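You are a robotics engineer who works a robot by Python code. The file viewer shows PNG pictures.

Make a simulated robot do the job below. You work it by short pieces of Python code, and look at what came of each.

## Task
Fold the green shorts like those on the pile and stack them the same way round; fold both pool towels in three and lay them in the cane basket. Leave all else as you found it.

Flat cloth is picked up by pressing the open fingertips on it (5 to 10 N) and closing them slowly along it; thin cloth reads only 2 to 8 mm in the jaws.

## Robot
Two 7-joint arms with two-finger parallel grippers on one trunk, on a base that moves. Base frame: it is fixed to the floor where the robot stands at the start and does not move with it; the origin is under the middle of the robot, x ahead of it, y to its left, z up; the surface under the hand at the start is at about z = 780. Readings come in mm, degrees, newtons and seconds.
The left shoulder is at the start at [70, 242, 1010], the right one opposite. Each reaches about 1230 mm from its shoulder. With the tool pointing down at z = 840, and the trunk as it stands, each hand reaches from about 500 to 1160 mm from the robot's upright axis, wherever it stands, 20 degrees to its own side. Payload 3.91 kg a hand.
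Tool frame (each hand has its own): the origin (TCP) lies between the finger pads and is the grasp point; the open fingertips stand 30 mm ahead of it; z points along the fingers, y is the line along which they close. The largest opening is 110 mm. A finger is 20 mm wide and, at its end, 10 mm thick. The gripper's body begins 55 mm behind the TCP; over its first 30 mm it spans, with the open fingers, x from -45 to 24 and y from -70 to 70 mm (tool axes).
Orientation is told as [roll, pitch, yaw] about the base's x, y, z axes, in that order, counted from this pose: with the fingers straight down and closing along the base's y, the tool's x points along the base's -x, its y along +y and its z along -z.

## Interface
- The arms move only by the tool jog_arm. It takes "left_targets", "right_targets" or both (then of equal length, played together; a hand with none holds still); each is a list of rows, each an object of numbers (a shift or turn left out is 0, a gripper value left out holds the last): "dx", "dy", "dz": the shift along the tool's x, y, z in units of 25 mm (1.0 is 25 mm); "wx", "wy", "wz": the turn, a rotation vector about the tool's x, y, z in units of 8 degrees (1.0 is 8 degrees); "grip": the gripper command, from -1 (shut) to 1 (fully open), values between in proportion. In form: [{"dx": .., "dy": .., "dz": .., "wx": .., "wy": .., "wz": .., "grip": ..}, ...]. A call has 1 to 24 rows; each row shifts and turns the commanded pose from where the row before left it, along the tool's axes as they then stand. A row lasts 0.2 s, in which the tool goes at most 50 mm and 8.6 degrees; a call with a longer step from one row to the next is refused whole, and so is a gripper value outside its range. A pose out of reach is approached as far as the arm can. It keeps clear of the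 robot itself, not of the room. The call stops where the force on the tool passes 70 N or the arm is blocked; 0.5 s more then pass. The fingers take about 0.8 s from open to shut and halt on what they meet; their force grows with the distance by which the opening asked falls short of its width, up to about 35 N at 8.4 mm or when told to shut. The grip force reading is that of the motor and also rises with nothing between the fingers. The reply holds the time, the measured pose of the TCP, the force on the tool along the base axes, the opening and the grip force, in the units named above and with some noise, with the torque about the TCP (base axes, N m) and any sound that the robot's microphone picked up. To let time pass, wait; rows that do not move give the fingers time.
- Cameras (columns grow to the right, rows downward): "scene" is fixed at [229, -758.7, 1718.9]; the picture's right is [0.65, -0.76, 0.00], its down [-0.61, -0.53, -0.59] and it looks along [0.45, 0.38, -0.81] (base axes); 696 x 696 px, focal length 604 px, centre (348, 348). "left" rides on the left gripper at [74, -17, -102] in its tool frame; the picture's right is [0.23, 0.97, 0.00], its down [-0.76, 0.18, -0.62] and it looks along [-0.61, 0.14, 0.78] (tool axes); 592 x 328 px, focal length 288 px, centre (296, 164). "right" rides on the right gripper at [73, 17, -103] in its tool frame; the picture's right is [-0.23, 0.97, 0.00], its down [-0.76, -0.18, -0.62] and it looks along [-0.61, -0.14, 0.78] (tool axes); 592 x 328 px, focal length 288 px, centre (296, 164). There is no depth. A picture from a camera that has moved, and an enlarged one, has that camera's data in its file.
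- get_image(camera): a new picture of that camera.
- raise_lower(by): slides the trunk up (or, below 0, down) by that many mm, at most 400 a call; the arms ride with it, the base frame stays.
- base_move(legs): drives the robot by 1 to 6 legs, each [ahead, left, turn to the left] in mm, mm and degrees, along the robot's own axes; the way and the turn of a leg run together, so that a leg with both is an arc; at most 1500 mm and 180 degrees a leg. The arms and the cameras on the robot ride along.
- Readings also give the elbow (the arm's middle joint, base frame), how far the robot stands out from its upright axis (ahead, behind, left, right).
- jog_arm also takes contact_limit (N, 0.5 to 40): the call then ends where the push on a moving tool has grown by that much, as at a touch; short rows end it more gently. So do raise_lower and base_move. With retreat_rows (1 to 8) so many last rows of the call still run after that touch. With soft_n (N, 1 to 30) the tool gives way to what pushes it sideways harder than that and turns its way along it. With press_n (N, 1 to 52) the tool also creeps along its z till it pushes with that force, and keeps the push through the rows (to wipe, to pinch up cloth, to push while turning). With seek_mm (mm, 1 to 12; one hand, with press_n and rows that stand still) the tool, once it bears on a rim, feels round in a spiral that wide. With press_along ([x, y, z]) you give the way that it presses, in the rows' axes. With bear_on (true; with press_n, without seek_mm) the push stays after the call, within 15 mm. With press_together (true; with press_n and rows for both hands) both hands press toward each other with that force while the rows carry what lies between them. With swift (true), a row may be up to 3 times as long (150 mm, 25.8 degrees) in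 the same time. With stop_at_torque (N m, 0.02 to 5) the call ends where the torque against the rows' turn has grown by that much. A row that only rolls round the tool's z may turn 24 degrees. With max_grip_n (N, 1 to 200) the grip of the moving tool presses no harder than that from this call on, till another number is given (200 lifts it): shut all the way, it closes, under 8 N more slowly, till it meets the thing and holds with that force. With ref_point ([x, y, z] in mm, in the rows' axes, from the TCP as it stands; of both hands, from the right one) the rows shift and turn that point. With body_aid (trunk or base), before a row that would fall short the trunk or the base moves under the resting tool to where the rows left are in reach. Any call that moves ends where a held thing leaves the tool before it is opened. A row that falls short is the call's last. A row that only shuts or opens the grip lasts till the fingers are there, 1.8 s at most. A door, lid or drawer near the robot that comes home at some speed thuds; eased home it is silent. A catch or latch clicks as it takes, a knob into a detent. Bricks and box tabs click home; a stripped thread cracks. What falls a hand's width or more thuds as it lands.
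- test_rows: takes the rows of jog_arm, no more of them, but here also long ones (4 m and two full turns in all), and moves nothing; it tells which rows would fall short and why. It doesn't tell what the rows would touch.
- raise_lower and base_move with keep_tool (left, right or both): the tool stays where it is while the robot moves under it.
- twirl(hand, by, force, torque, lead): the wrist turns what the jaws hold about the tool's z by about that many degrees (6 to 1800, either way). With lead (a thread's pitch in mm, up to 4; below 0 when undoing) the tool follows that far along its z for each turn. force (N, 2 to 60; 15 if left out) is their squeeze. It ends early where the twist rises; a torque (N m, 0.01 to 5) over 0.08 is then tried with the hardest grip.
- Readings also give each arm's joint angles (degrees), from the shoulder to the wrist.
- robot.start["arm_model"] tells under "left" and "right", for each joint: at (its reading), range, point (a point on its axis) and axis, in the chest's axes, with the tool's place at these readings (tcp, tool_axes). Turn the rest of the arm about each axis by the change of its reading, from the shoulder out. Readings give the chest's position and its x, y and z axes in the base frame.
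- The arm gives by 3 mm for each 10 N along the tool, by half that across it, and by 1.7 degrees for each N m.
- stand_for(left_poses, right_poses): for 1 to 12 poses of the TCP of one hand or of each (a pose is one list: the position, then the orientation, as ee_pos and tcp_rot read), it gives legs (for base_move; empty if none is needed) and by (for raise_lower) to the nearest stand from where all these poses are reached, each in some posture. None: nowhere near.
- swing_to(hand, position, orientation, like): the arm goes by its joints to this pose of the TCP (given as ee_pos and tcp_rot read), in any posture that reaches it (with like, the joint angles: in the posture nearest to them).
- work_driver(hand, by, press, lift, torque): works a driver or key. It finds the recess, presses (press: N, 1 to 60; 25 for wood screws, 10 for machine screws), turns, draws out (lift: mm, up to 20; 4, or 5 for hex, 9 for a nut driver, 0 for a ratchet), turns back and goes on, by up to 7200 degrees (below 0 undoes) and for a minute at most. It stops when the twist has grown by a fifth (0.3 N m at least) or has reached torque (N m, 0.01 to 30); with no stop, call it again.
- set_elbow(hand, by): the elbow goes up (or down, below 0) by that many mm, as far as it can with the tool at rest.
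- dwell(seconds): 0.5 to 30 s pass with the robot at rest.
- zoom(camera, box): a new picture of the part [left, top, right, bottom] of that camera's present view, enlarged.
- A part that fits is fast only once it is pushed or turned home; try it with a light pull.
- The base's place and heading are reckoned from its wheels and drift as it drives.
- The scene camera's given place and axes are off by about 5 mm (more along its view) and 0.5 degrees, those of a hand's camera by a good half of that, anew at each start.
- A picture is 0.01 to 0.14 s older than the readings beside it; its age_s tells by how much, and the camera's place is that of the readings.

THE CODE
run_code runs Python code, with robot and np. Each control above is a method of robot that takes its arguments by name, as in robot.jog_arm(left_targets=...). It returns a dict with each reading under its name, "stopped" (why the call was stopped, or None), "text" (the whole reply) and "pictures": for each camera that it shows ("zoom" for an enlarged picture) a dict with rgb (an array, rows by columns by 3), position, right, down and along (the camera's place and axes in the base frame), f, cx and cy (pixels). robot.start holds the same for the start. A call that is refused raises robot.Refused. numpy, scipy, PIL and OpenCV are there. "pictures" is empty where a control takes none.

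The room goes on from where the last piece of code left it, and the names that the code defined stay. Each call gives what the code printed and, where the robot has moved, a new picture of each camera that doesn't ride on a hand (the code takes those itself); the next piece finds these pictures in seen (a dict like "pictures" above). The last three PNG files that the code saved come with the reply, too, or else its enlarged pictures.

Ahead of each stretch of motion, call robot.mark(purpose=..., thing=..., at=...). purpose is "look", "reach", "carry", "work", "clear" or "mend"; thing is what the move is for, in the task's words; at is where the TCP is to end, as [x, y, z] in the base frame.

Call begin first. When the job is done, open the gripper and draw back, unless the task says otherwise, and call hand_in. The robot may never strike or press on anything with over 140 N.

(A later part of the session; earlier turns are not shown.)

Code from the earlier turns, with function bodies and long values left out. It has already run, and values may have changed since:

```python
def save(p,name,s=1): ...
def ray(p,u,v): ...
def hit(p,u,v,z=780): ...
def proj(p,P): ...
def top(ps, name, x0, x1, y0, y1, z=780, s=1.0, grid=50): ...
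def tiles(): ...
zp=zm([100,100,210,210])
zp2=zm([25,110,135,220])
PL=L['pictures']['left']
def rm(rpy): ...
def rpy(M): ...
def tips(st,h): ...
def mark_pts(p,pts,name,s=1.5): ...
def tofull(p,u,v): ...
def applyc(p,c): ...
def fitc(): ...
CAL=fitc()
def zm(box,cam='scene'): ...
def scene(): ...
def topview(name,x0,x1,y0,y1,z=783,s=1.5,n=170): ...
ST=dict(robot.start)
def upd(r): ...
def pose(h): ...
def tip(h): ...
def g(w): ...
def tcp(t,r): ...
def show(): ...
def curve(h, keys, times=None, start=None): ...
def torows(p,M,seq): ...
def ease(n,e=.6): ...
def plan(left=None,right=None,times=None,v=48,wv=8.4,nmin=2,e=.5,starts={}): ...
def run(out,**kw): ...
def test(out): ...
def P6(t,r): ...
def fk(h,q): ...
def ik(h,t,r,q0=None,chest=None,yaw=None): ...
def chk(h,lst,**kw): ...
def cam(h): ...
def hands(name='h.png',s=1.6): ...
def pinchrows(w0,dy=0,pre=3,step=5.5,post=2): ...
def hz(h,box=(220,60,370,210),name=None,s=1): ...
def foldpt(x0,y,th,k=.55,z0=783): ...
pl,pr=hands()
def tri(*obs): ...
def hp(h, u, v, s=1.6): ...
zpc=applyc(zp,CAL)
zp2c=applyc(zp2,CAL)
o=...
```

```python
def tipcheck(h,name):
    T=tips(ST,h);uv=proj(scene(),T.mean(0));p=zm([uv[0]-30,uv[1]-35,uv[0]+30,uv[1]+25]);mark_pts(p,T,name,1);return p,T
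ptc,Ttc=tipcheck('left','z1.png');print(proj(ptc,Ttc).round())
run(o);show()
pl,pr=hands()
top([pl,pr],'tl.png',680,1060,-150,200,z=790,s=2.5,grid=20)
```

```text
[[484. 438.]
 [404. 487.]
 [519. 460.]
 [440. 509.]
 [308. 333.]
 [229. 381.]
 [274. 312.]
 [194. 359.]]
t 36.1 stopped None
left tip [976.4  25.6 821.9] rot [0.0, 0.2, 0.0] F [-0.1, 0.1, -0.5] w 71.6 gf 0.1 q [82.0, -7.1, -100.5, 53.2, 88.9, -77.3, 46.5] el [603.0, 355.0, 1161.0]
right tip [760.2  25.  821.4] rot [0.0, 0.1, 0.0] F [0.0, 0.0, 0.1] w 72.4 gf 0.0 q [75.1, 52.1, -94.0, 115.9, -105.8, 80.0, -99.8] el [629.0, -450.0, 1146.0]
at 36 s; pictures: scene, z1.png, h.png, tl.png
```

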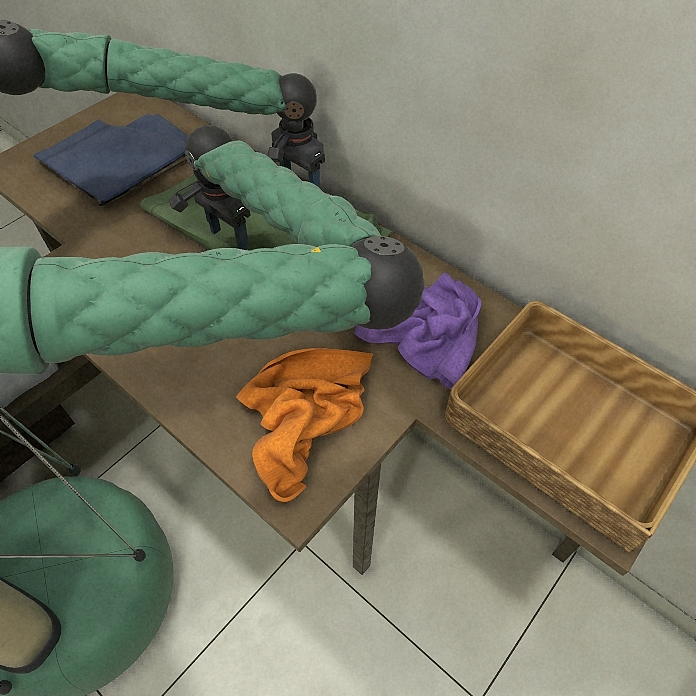

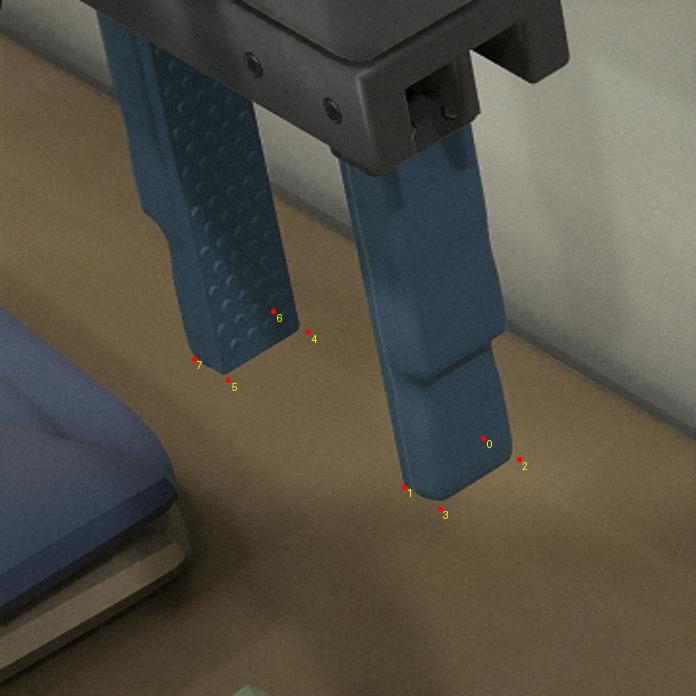

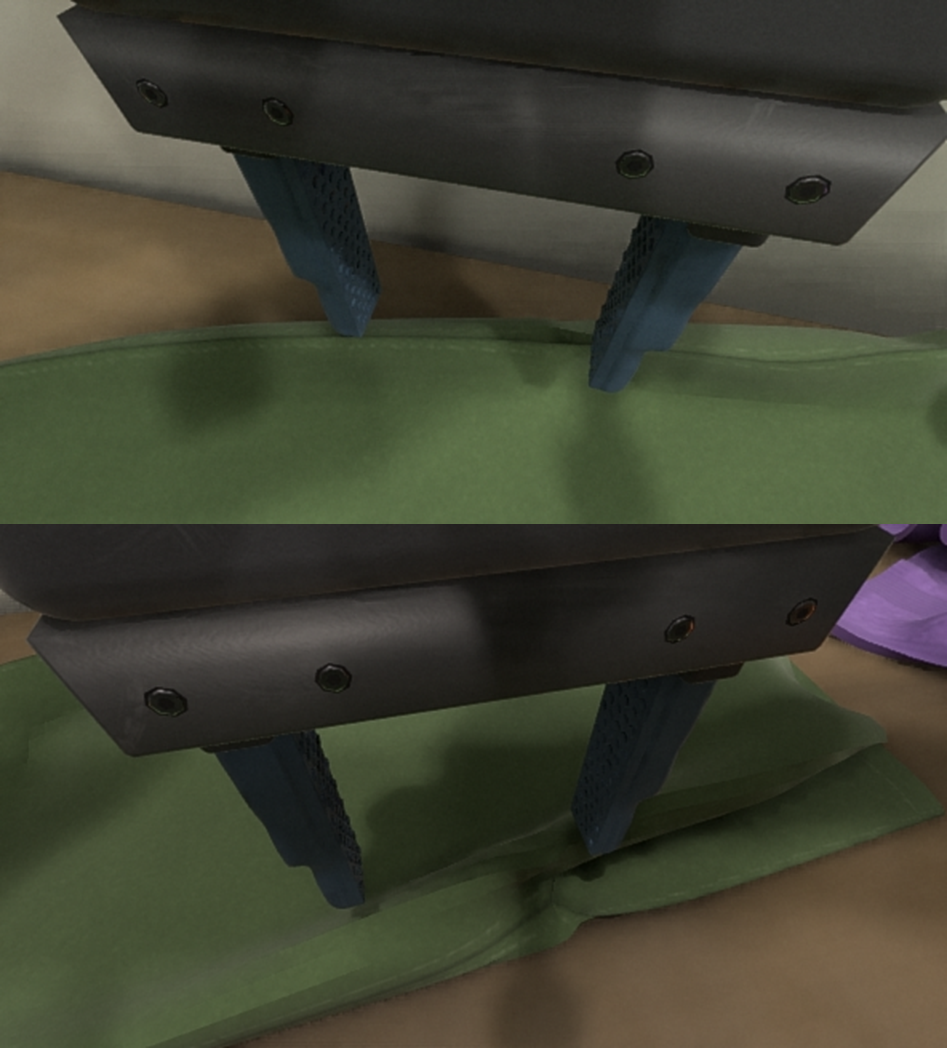

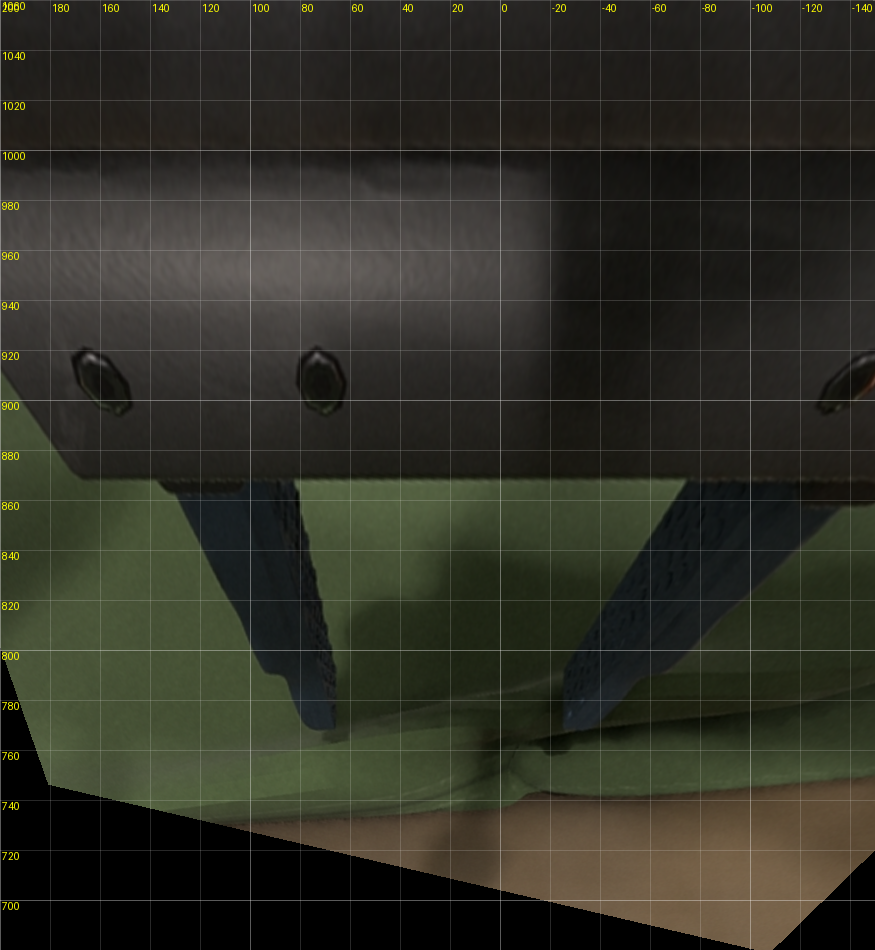

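```python
robot.mark(purpose='reach',thing='green shorts',at=[780,24,818])
o=plan(left=[((968,24,800),(0,0,0),72)],right=[((781,24,800),(0,0,0),72)],nmin=2,v=20)
for h in o:o[h]+=[{}]*7
run(o,press_n=8);show()
robot.mark(purpose='work',thing='green shorts',at=[780,24,818])
def pinchrows(w0,w1=14,dy=0,pre=1,step=9,post=1):
    n=int(np.ceil((w0-w1)/step));ws=np.linspace(w0,w1,n+1)[1:]
    return [{}]*pre+[{'grip':g(w),'dy':dy/25/n} for w in ws]+[{'grip':-1.0}]+[{}]*post
run({'left':pinchrows(72,22),'right':pinchrows(72,22)},press_n=8);show()
pl,pr=hands()
```

```text
t 38.1 stopped None
left tip [967.5  23.8 784.9] rot [0.2, -0.4, 0.0] F [-0.8, -0.5, 7.3] w 71.6 gf 0.2 q [79.5, -7.1, -101.2, 53.2, 86.6, -75.3, 47.3] el [599.0, 353.0, 1138.0]
right tip [780.8  23.7 785.9] rot [0.0, -0.2, 0.1] F [0.0, -0.1, 3.9] w 72.4 gf 0.0 q [73.1, 50.9, -94.7, 111.7, -107.6, 77.6, -102.2] el [632.0, -442.0, 1131.0]
t 42.3 stopped None
left tip [967.8  23.6 786.2] rot [0.1, -0.4, -0.2] F [0.0, -0.5, 8.3] w 8.6 gf 28.6 q [79.4, -7.2, -100.8, 53.0, 86.4, -75.5, 46.9] el [599.0, 353.0, 1137.0]
right tip [781.3  25.  785.7] rot [0.0, -0.3, 0.1] F [0.1, 1.2, 9.1] w 9.7 gf 34.4 q [73.0, 50.7, -94.6, 111.5, -107.7, 77.6, -102.3] el [632.0, -440.0, 1130.0]
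at 42 s; pictures: scene, h.png
```

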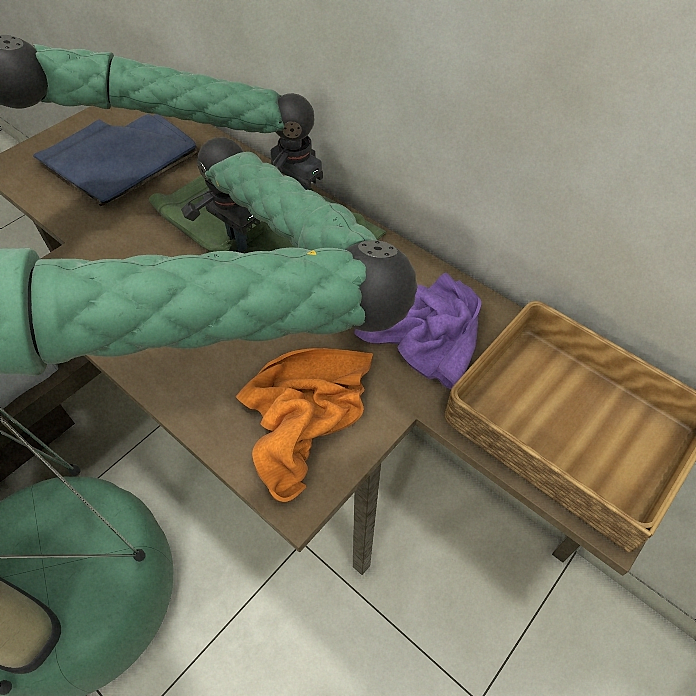

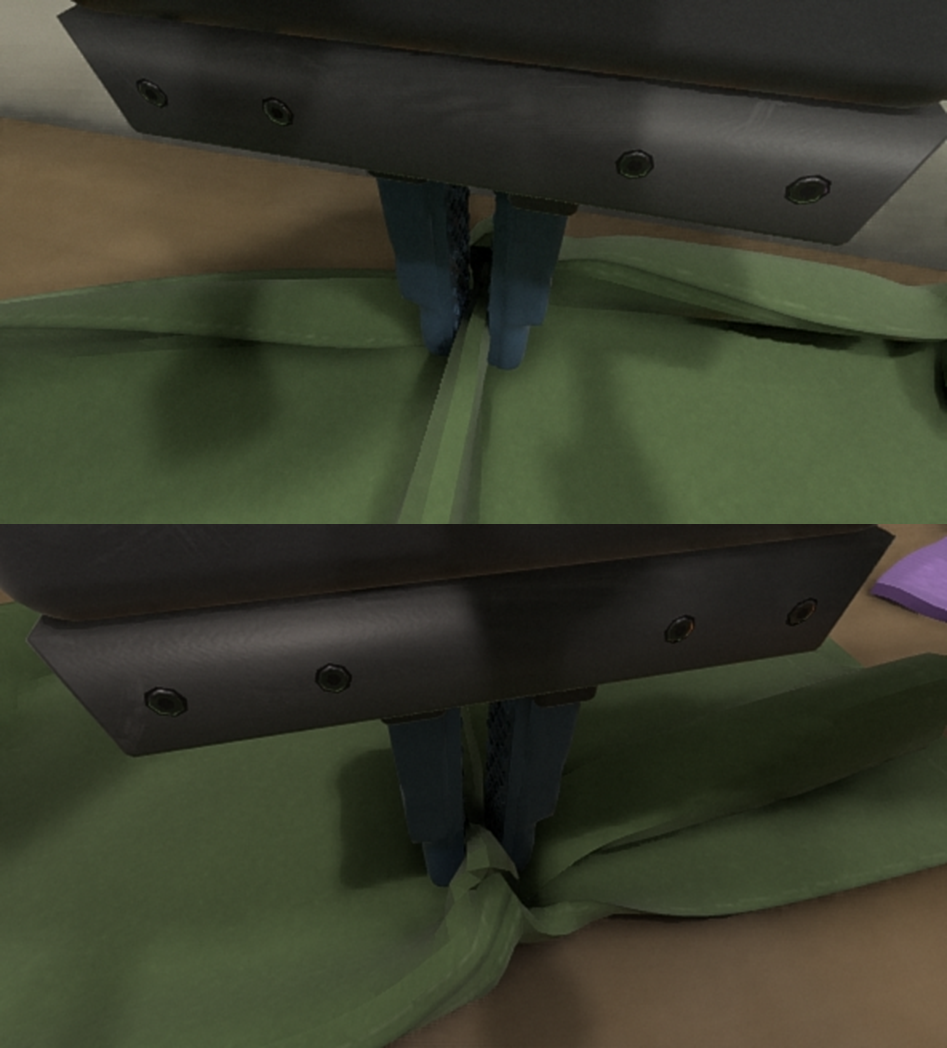

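```python
save(zm([140,150,400,290]),'z1.png',1.6)
hz('left',(200,70,400,230),s=2);hz('right',(180,20,400,190),s=2)
```

```text
at 42 s; pictures: z1.png, hz_left.png, hz_right.png
```

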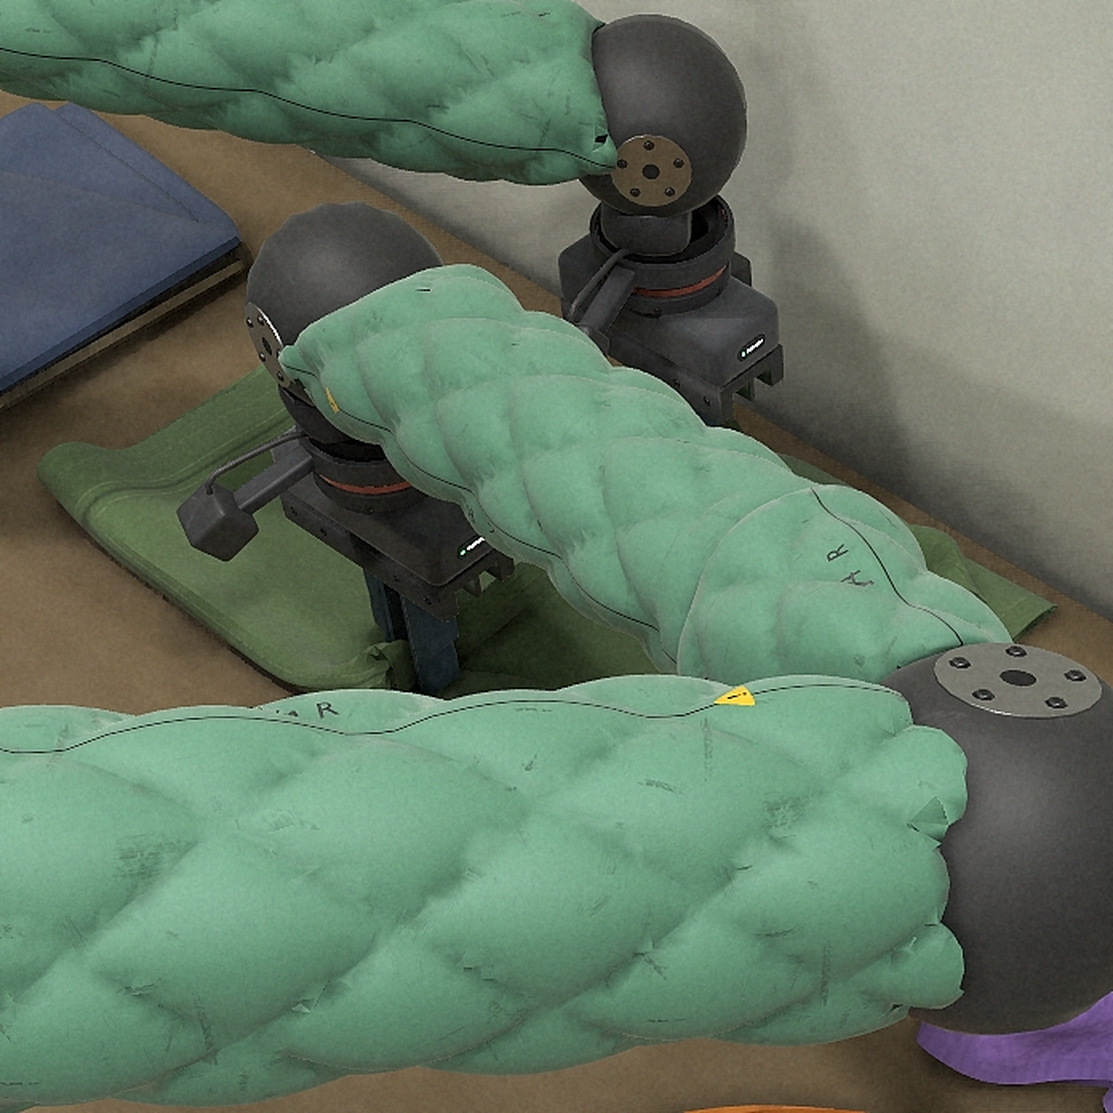

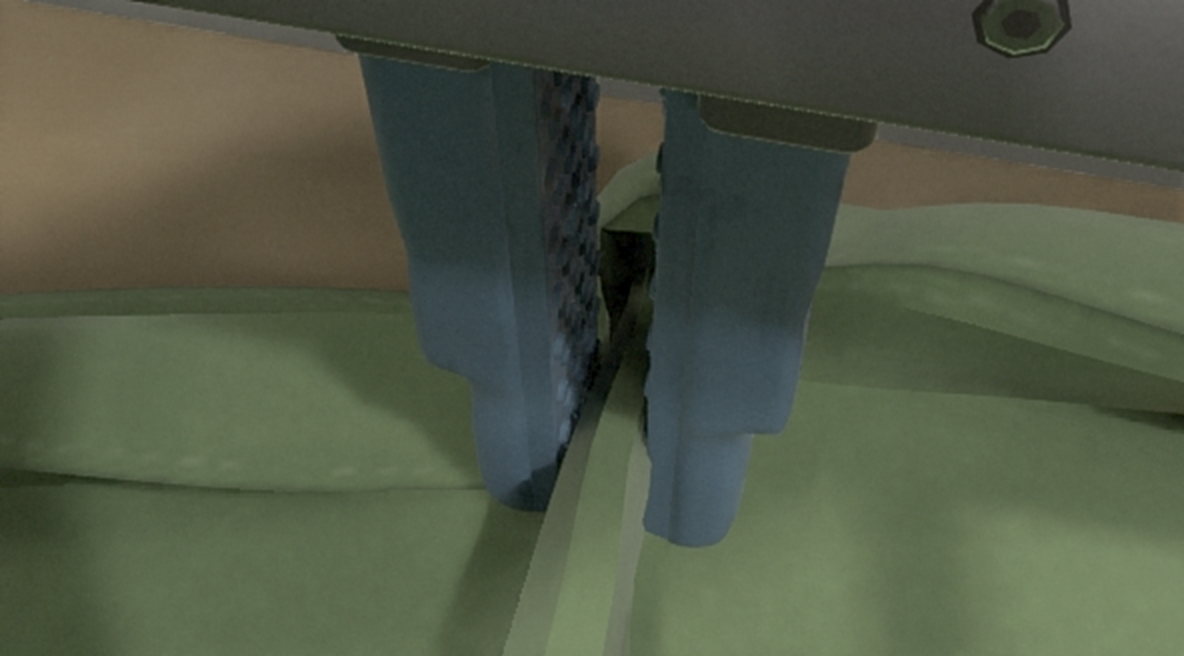

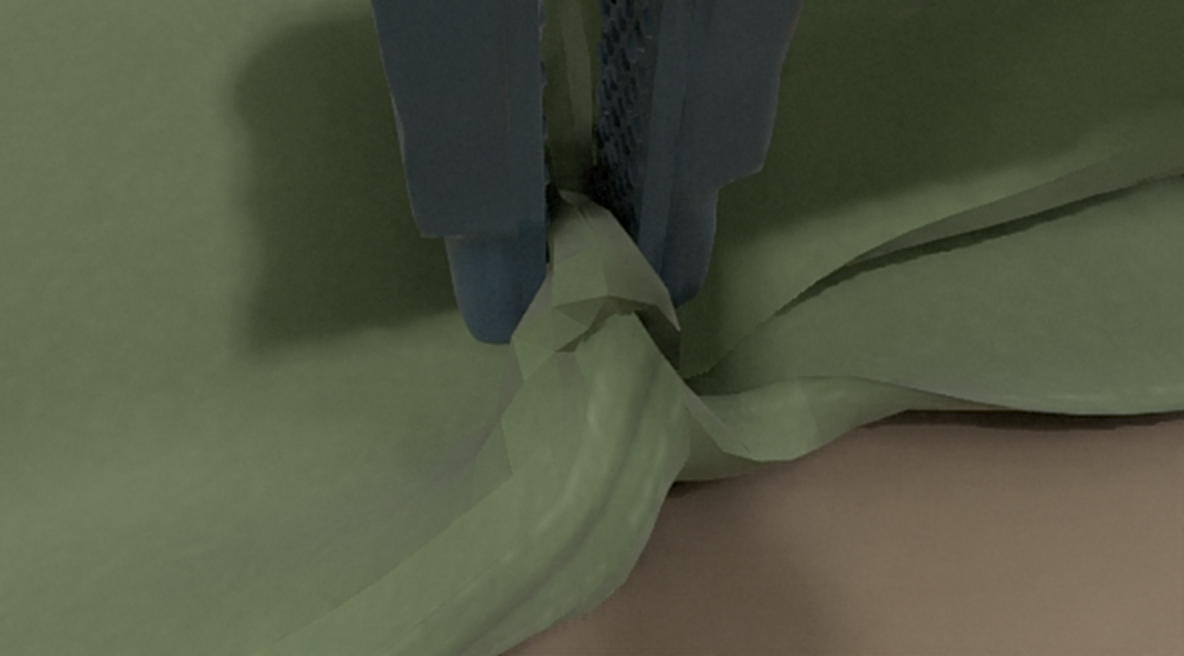

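```python
zz=zm([140,150,400,290]);print(zz['rgb'].shape,hit(zz,1056/1.6,607/1.6,783),hit(zz,38/1.6,468/1.6,795))
robot.mark(purpose='carry',thing='green shorts',at=[781,24,862])
o=plan(left=[((968,24,832),(0,0,0))],right=[((781,24,832),(0,0,0))],v=14)
run(o);show()
pl,pr=hands()
save(zm([140,110,400,370]),'z1.png',1.6)
```

```text
(696, 696, 3) [1027.84930217 -181.97156575  783.        ] [745.1140586  284.63969561 795.        ]
t 43.7 stopped None
left tip [967.8  24.  827.6] rot [-0.2, 0.3, 0.3] F [-2.1, -0.1, -0.8] w 8.3 gf 27.6 q [81.5, -6.0, -98.6, 55.6, 87.2, -78.4, 48.2] el [601.0, 365.0, 1157.0]
right tip [780.9  23.6 828.7] rot [-0.1, -0.1, 0.1] F [2.0, -0.1, -0.5] w 9.0 gf 33.3 q [75.3, 51.7, -92.8, 113.8, -105.1, 80.7, -101.9] el [632.0, -447.0, 1148.0]
at 44 s; pictures: scene, h.png, z1.png
```

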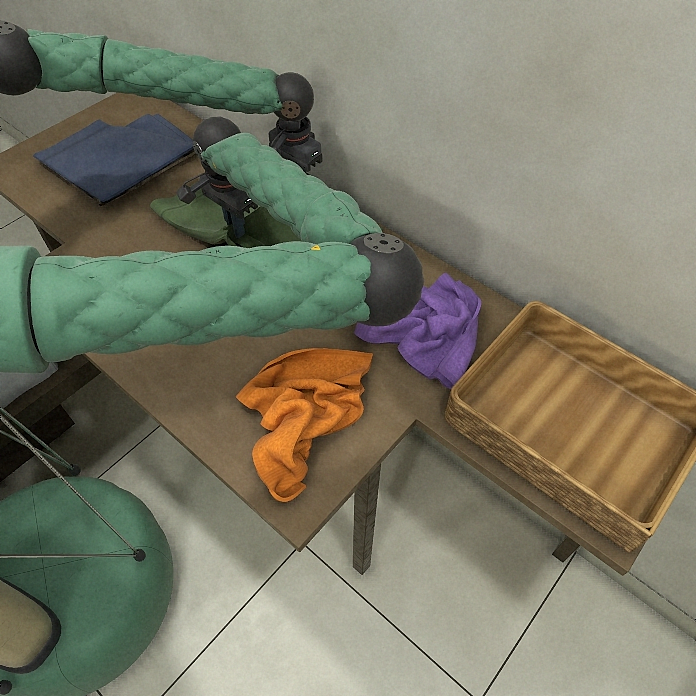

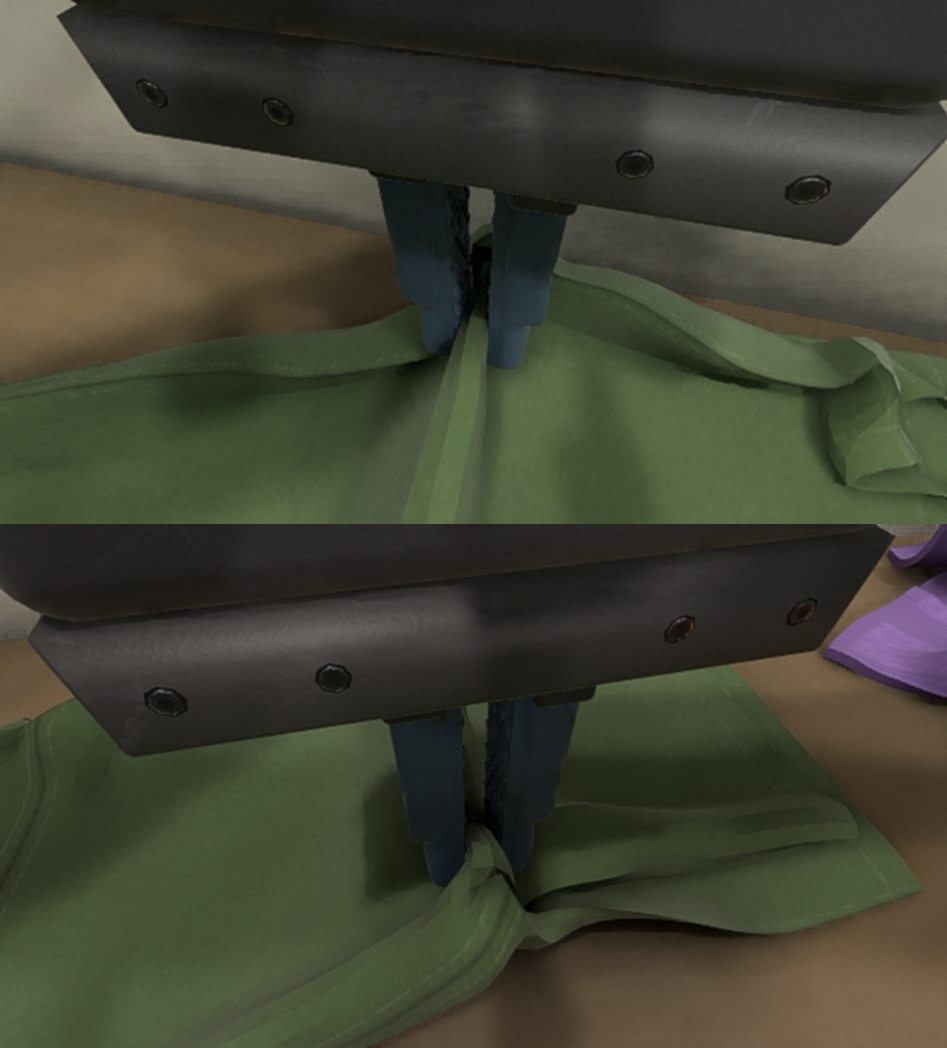

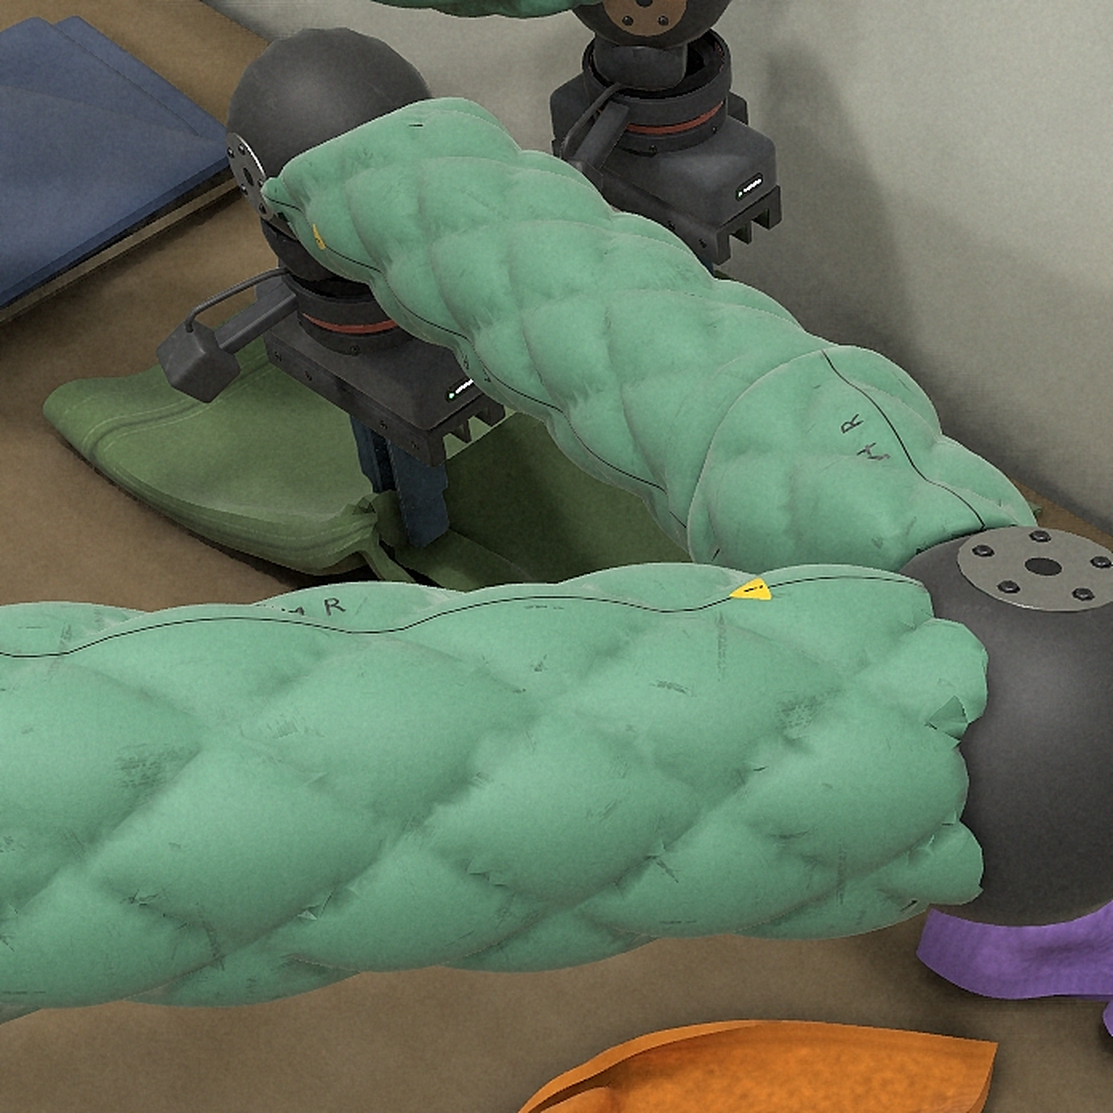

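```python
zz=zm([140,110,400,370]);print(hit(zz,1041/1.6,512/1.6,783))
robot.mark(purpose='carry',thing='green shorts',at=[775,40,980])
o=plan(left=[((960,40,950),(0,0,0))],right=[((775,40,950),(0,0,0))],v=25)
run(o);show()
pl,pr=hands()
save(zm([140,80,400,340]),'z1.png',1.6)
```

```text
[1028.17073519 -171.79364298  783.        ]
t 45.7 stopped None
left tip [959.9  41.  950.8] rot [-0.1, 0.1, -0.2] F [-0.3, -0.2, -1.6] w 8.3 gf 27.2 q [89.0, -2.0, -95.4, 63.4, 91.2, -84.2, 50.6] el [603.0, 404.0, 1226.0]
right tip [775.1  39.6 950.7] rot [0.3, 0.1, -0.3] F [0.7, 0.1, -1.0] w 9.0 gf 32.6 q [83.0, 51.8, -88.3, 117.4, -96.1, 88.3, -99.5] el [641.0, -446.0, 1196.0]
at 46 s; pictures: scene, h.png, z1.png
```

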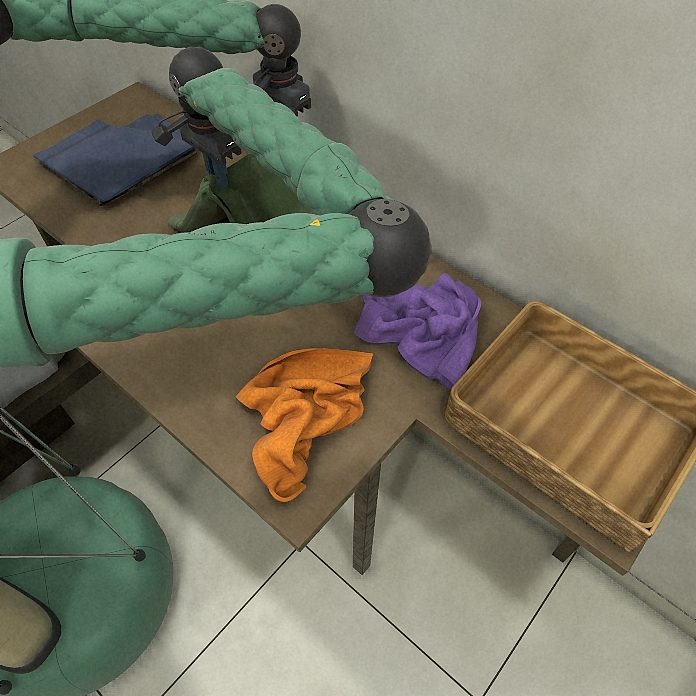

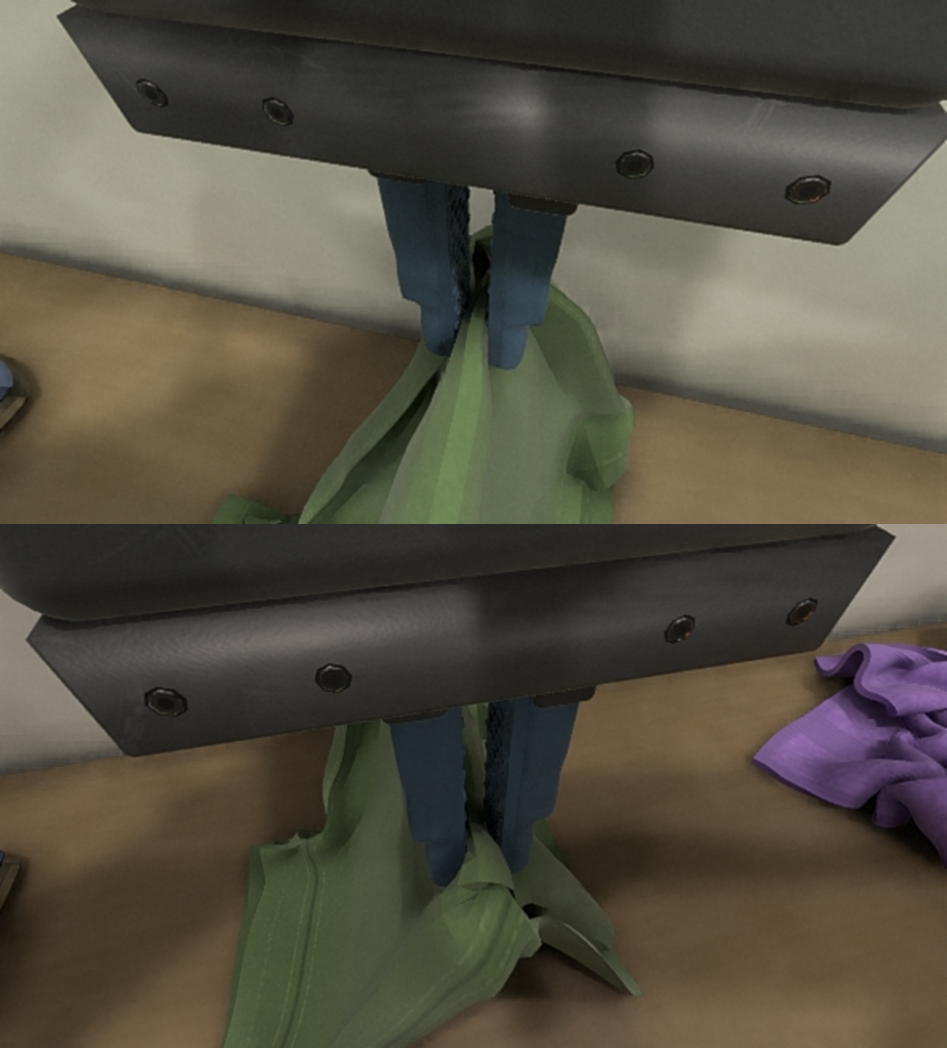

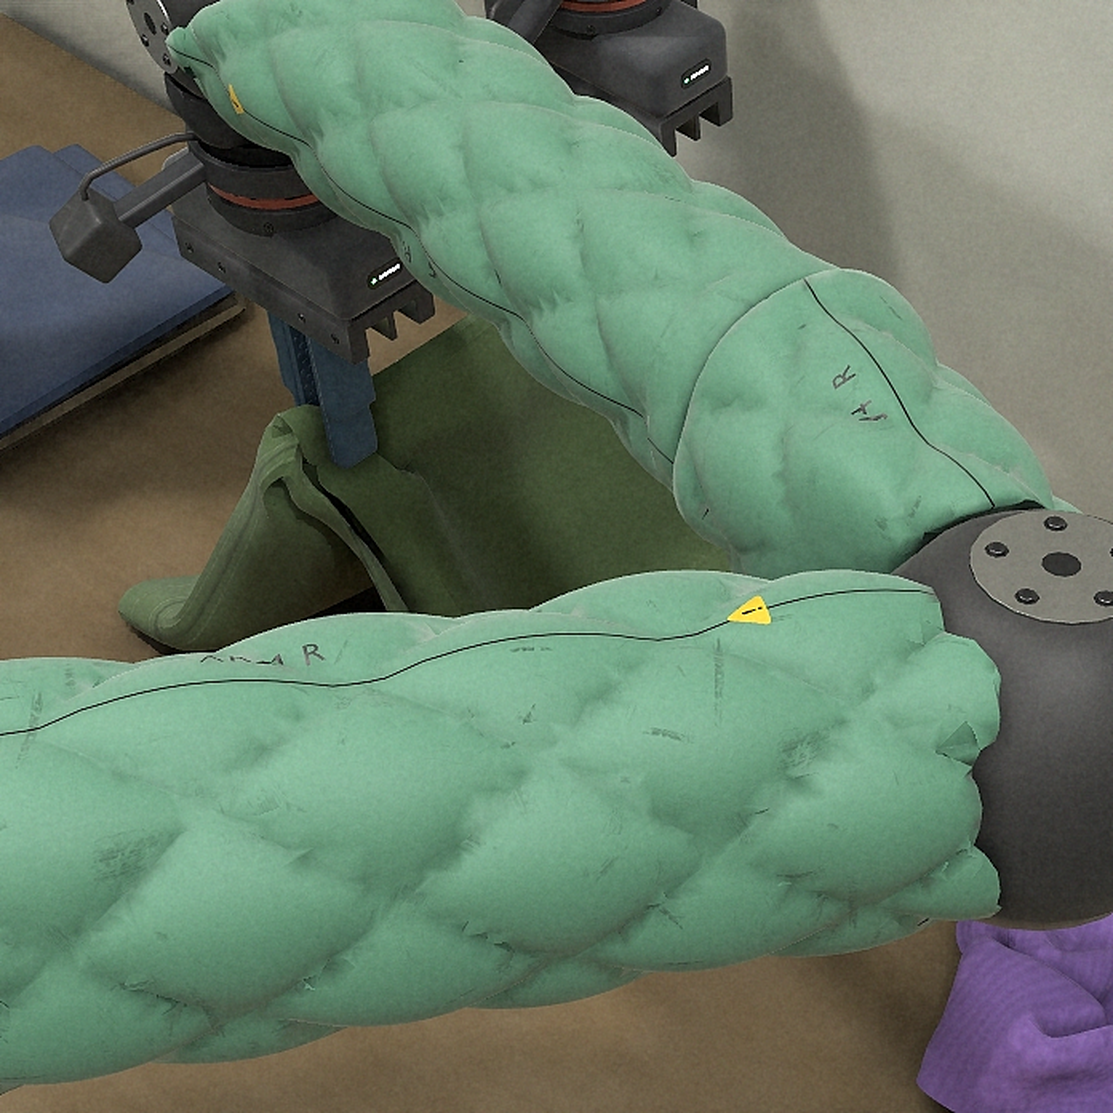

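```python
robot.mark(purpose='carry',thing='green shorts',at=[708,640,1085])
def both(pts,dx=186,rl=1,rr=1):
    return dict(left=[((x+dx,y,z),(r*rl,0,0)) for x,y,z,r in pts],right=[((x,y,z),(r*rr,0,0)) for x,y,z,r in pts])
o=plan(**both([(755,110,1040,0),(725,300,1068,0),(708,520,1066,0),(708,640,1058,0)]),v=40,e=.75);test(o)
chk('left',[((894,640,1058),(0,0,0)),((894,460,905),(25,0,0)),((894,372,828),(40,0,0))])
chk('right',[((708,640,1058),(0,0,0)),((708,460,905),(25,0,0)),((708,372,828),(40,0,0))])
```

```text
25 rows: right hand would fall short: row 12, 13 (row 12: the arm would meet the other arm; short by 19.0 mm and 0.0 degrees; the last pose is in reach with the trunk moved by -50.0 mm; with body_aid the robot looks for a place from which the rows are in reach)
left (894, 640, 1058) (0, 0, 0) err 0.0 [ 95.  41. -94.  73.  94. -90.  16.] elbow [ 405.  746. 1273.]
left (894, 460, 905) (25, 0, 0) err 0.0 [  90.   27. -105.   82.   73.  -92.   42.] elbow [ 502.  651. 1230.]
left (894, 372, 828) (40, 0, 0) err 0.0 [  86.   14. -112.   77.   66.  -98.   52.] elbow [ 561.  550. 1191.]
right (708, 640, 1058) (0, 0, 0) err 0.0 [ 90. -14. -86.  59. -92.  94. -92.] elbow [ 651.  144. 1244.]
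right (708, 460, 905) (25, 0, 0) err 0.0 [  73.   16.  -84.   98. -108.   69.  -85.] elbow [ 716. -133. 1085.]
right (708, 372, 828) (40, 0, 0) err 0.0 [  62.   30.  -83.  106. -115.   50.  -90.] elbow [ 674. -269. 1011.]
at 46 s; pictures: scene
```

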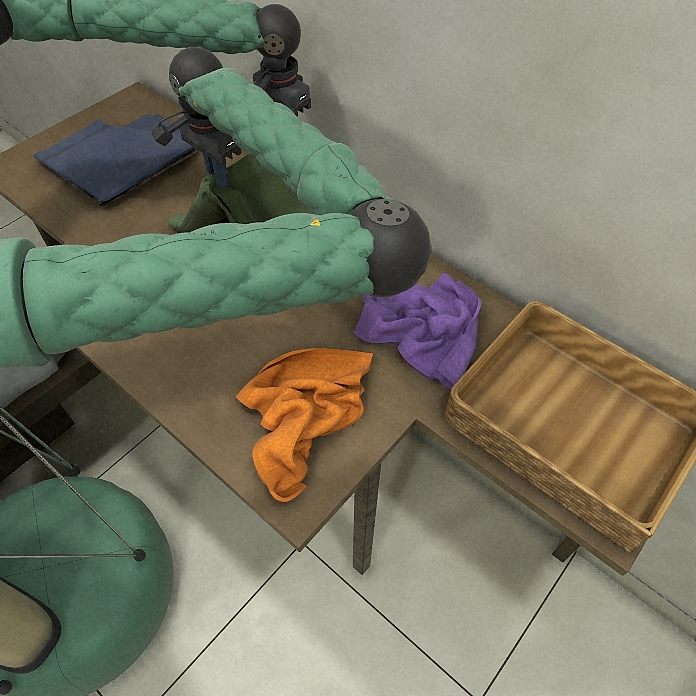

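```python
def both(pts,dx=185,rl=1,rr=1):
    return dict(left=[((x+dx,y,z),(r*rl,.5*s,0)) for x,y,z,r,s in pts],right=[((x,y,z),(r*rr,-s,0)) for x,y,z,r,s in pts])
A=[(755,110,1040,0,2),(725,300,1068,0,6),(708,520,1066,0,11),(708,635,1056,0,13)]
B=[(708,590,1020,8,12),(708,530,972,17,10),(708,455,905,28,7),(708,395,850,38,4),(708,376,832,42,3)]
oA=plan(**both(A),v=43,e=.75);test(oA)
test(plan(**both(A+B),v=43))
```

```text
23 rows: every row is in reach
38 rows: every row is in reach
at 46 s; pictures: scene
```

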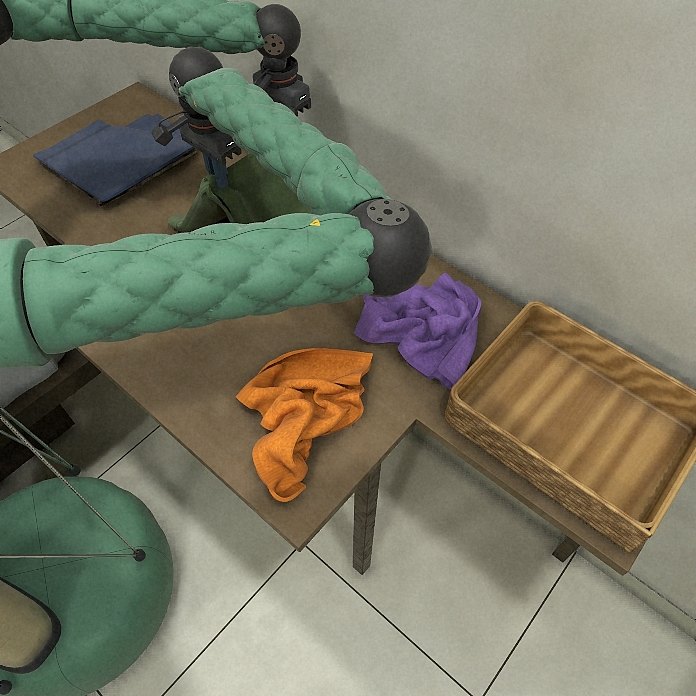

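```python
run(oA);show()
pl,pr=hands()
save(zm([0,20,220,240]),'z1.png',1.4)
```

```text
t 52.9 stopped None
left tip [ 891.   634.3 1057.2] rot [0.1, 6.4, 0.2] F [-2.3, 0.0, -1.0] w 8.3 gf 27.4 q [111.6, 34.8, -124.0, 71.2, 115.0, -82.4, 13.6] el [418.0, 707.0, 1389.0]
right tip [ 707.1  634.3 1053.8] rot [-0.2, -12.9, 0.0] F [1.9, 0.0, -1.2] w 9.0 gf 33.2 q [93.2, -11.7, -89.4, 69.3, -100.6, 92.2, -84.6] el [657.0, 126.0, 1268.0]
at 55 s; pictures: scene, h.png, z1.png
```

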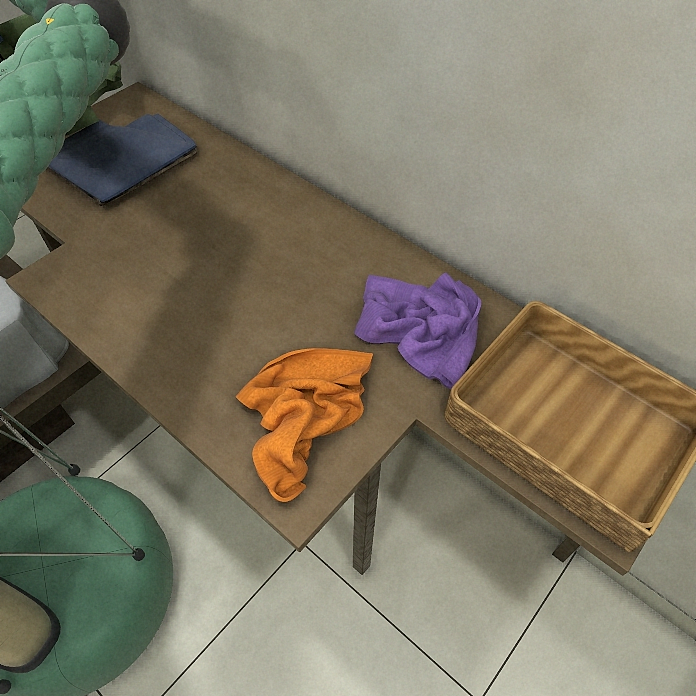

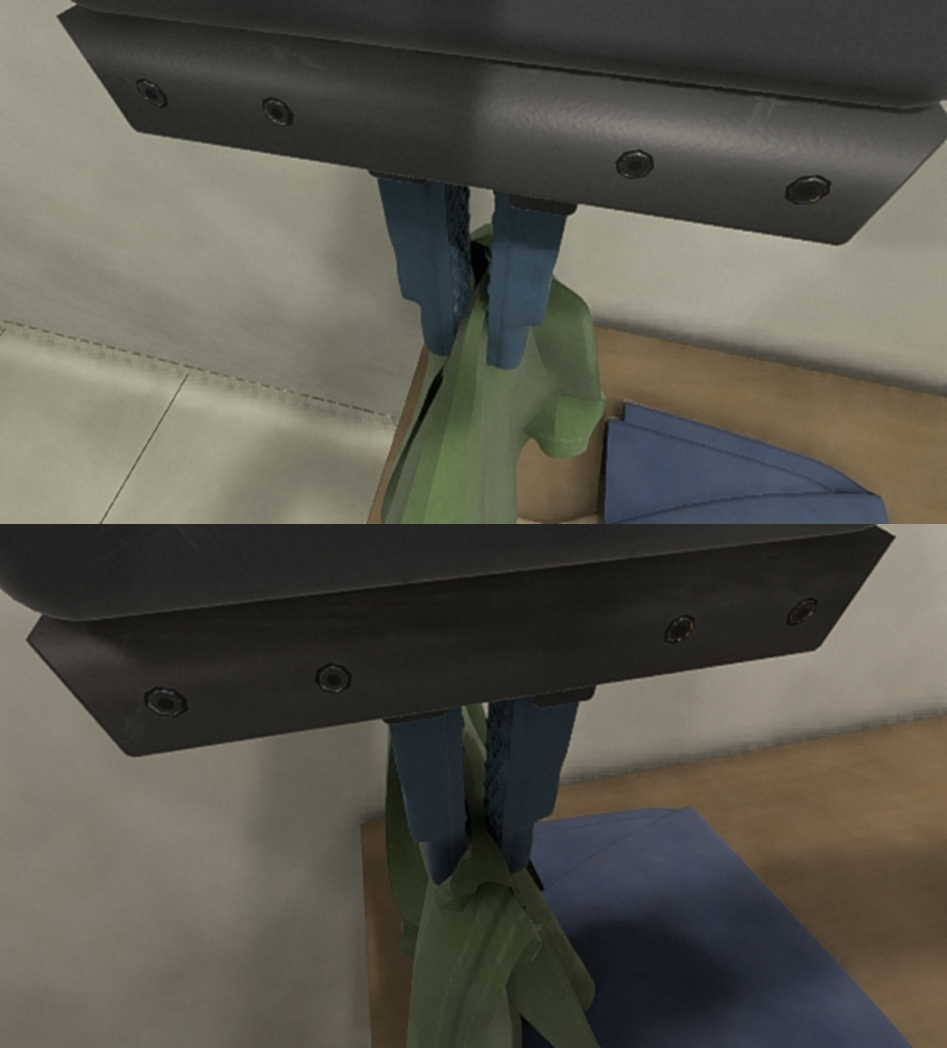

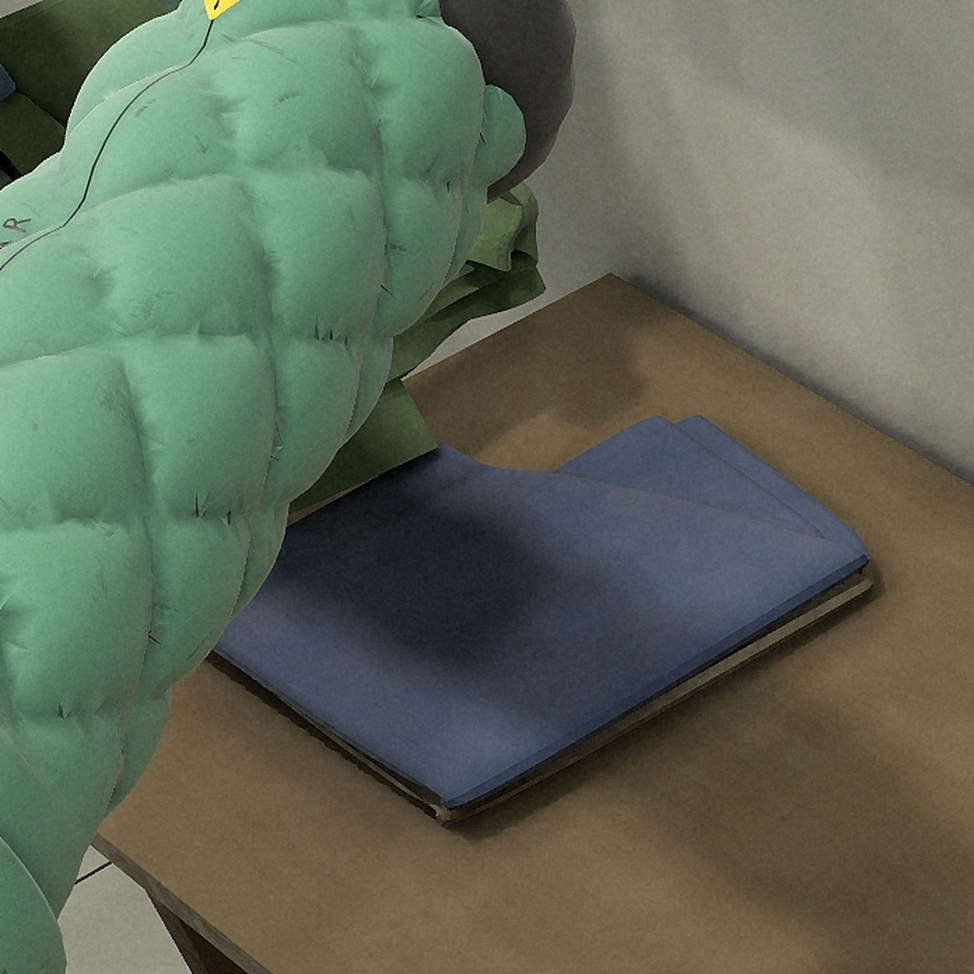

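```python
zor1=zm([225,335,395,505]); zpur1=zm([345,255,495,405]); S1=scene()
zz=zm([0,20,220,240]);o_,d_=ray(zz,438/1.4,445/1.4);print('waist corner',o_+d_*(635-o_[1])/d_[1])
robot.mark(purpose='carry',thing='green shorts',at=[708,360,855])
B=[(708,595,1044,8,12),(708,540,1008,19,11),(708,480,958,29,9),(708,420,895,38,6),(708,385,848,43,4)]
oB=plan(**both(B,dx=184),v=32);test(oB)
run(oB);show()
pl,pr=hands()
save(zm([0,50,220,270]),'z1.png',1.4)
```

```text
waist corner [856.88768761 635.         786.72195068]
15 rows: every row is in reach
t 59.4 stopped None
left tip [892.  384.7 848.8] rot [43.0, 2.0, 0.0] F [0.4, 0.0, -0.3] w 7.6 gf 24.9 q [96.2, 10.4, -125.6, 78.5, 78.0, -92.8, 54.0] el [570.0, 523.0, 1276.0]
right tip [708.8 385.6 848.3] rot [43.0, -4.0, 0.2] F [0.0, -0.4, 1.6] w 7.6 gf 26.9 q [66.3, 30.1, -86.9, 109.1, -120.0, 45.5, -85.4] el [682.0, -266.0, 1046.0]
at 59 s; pictures: scene, h.png, z1.png
```

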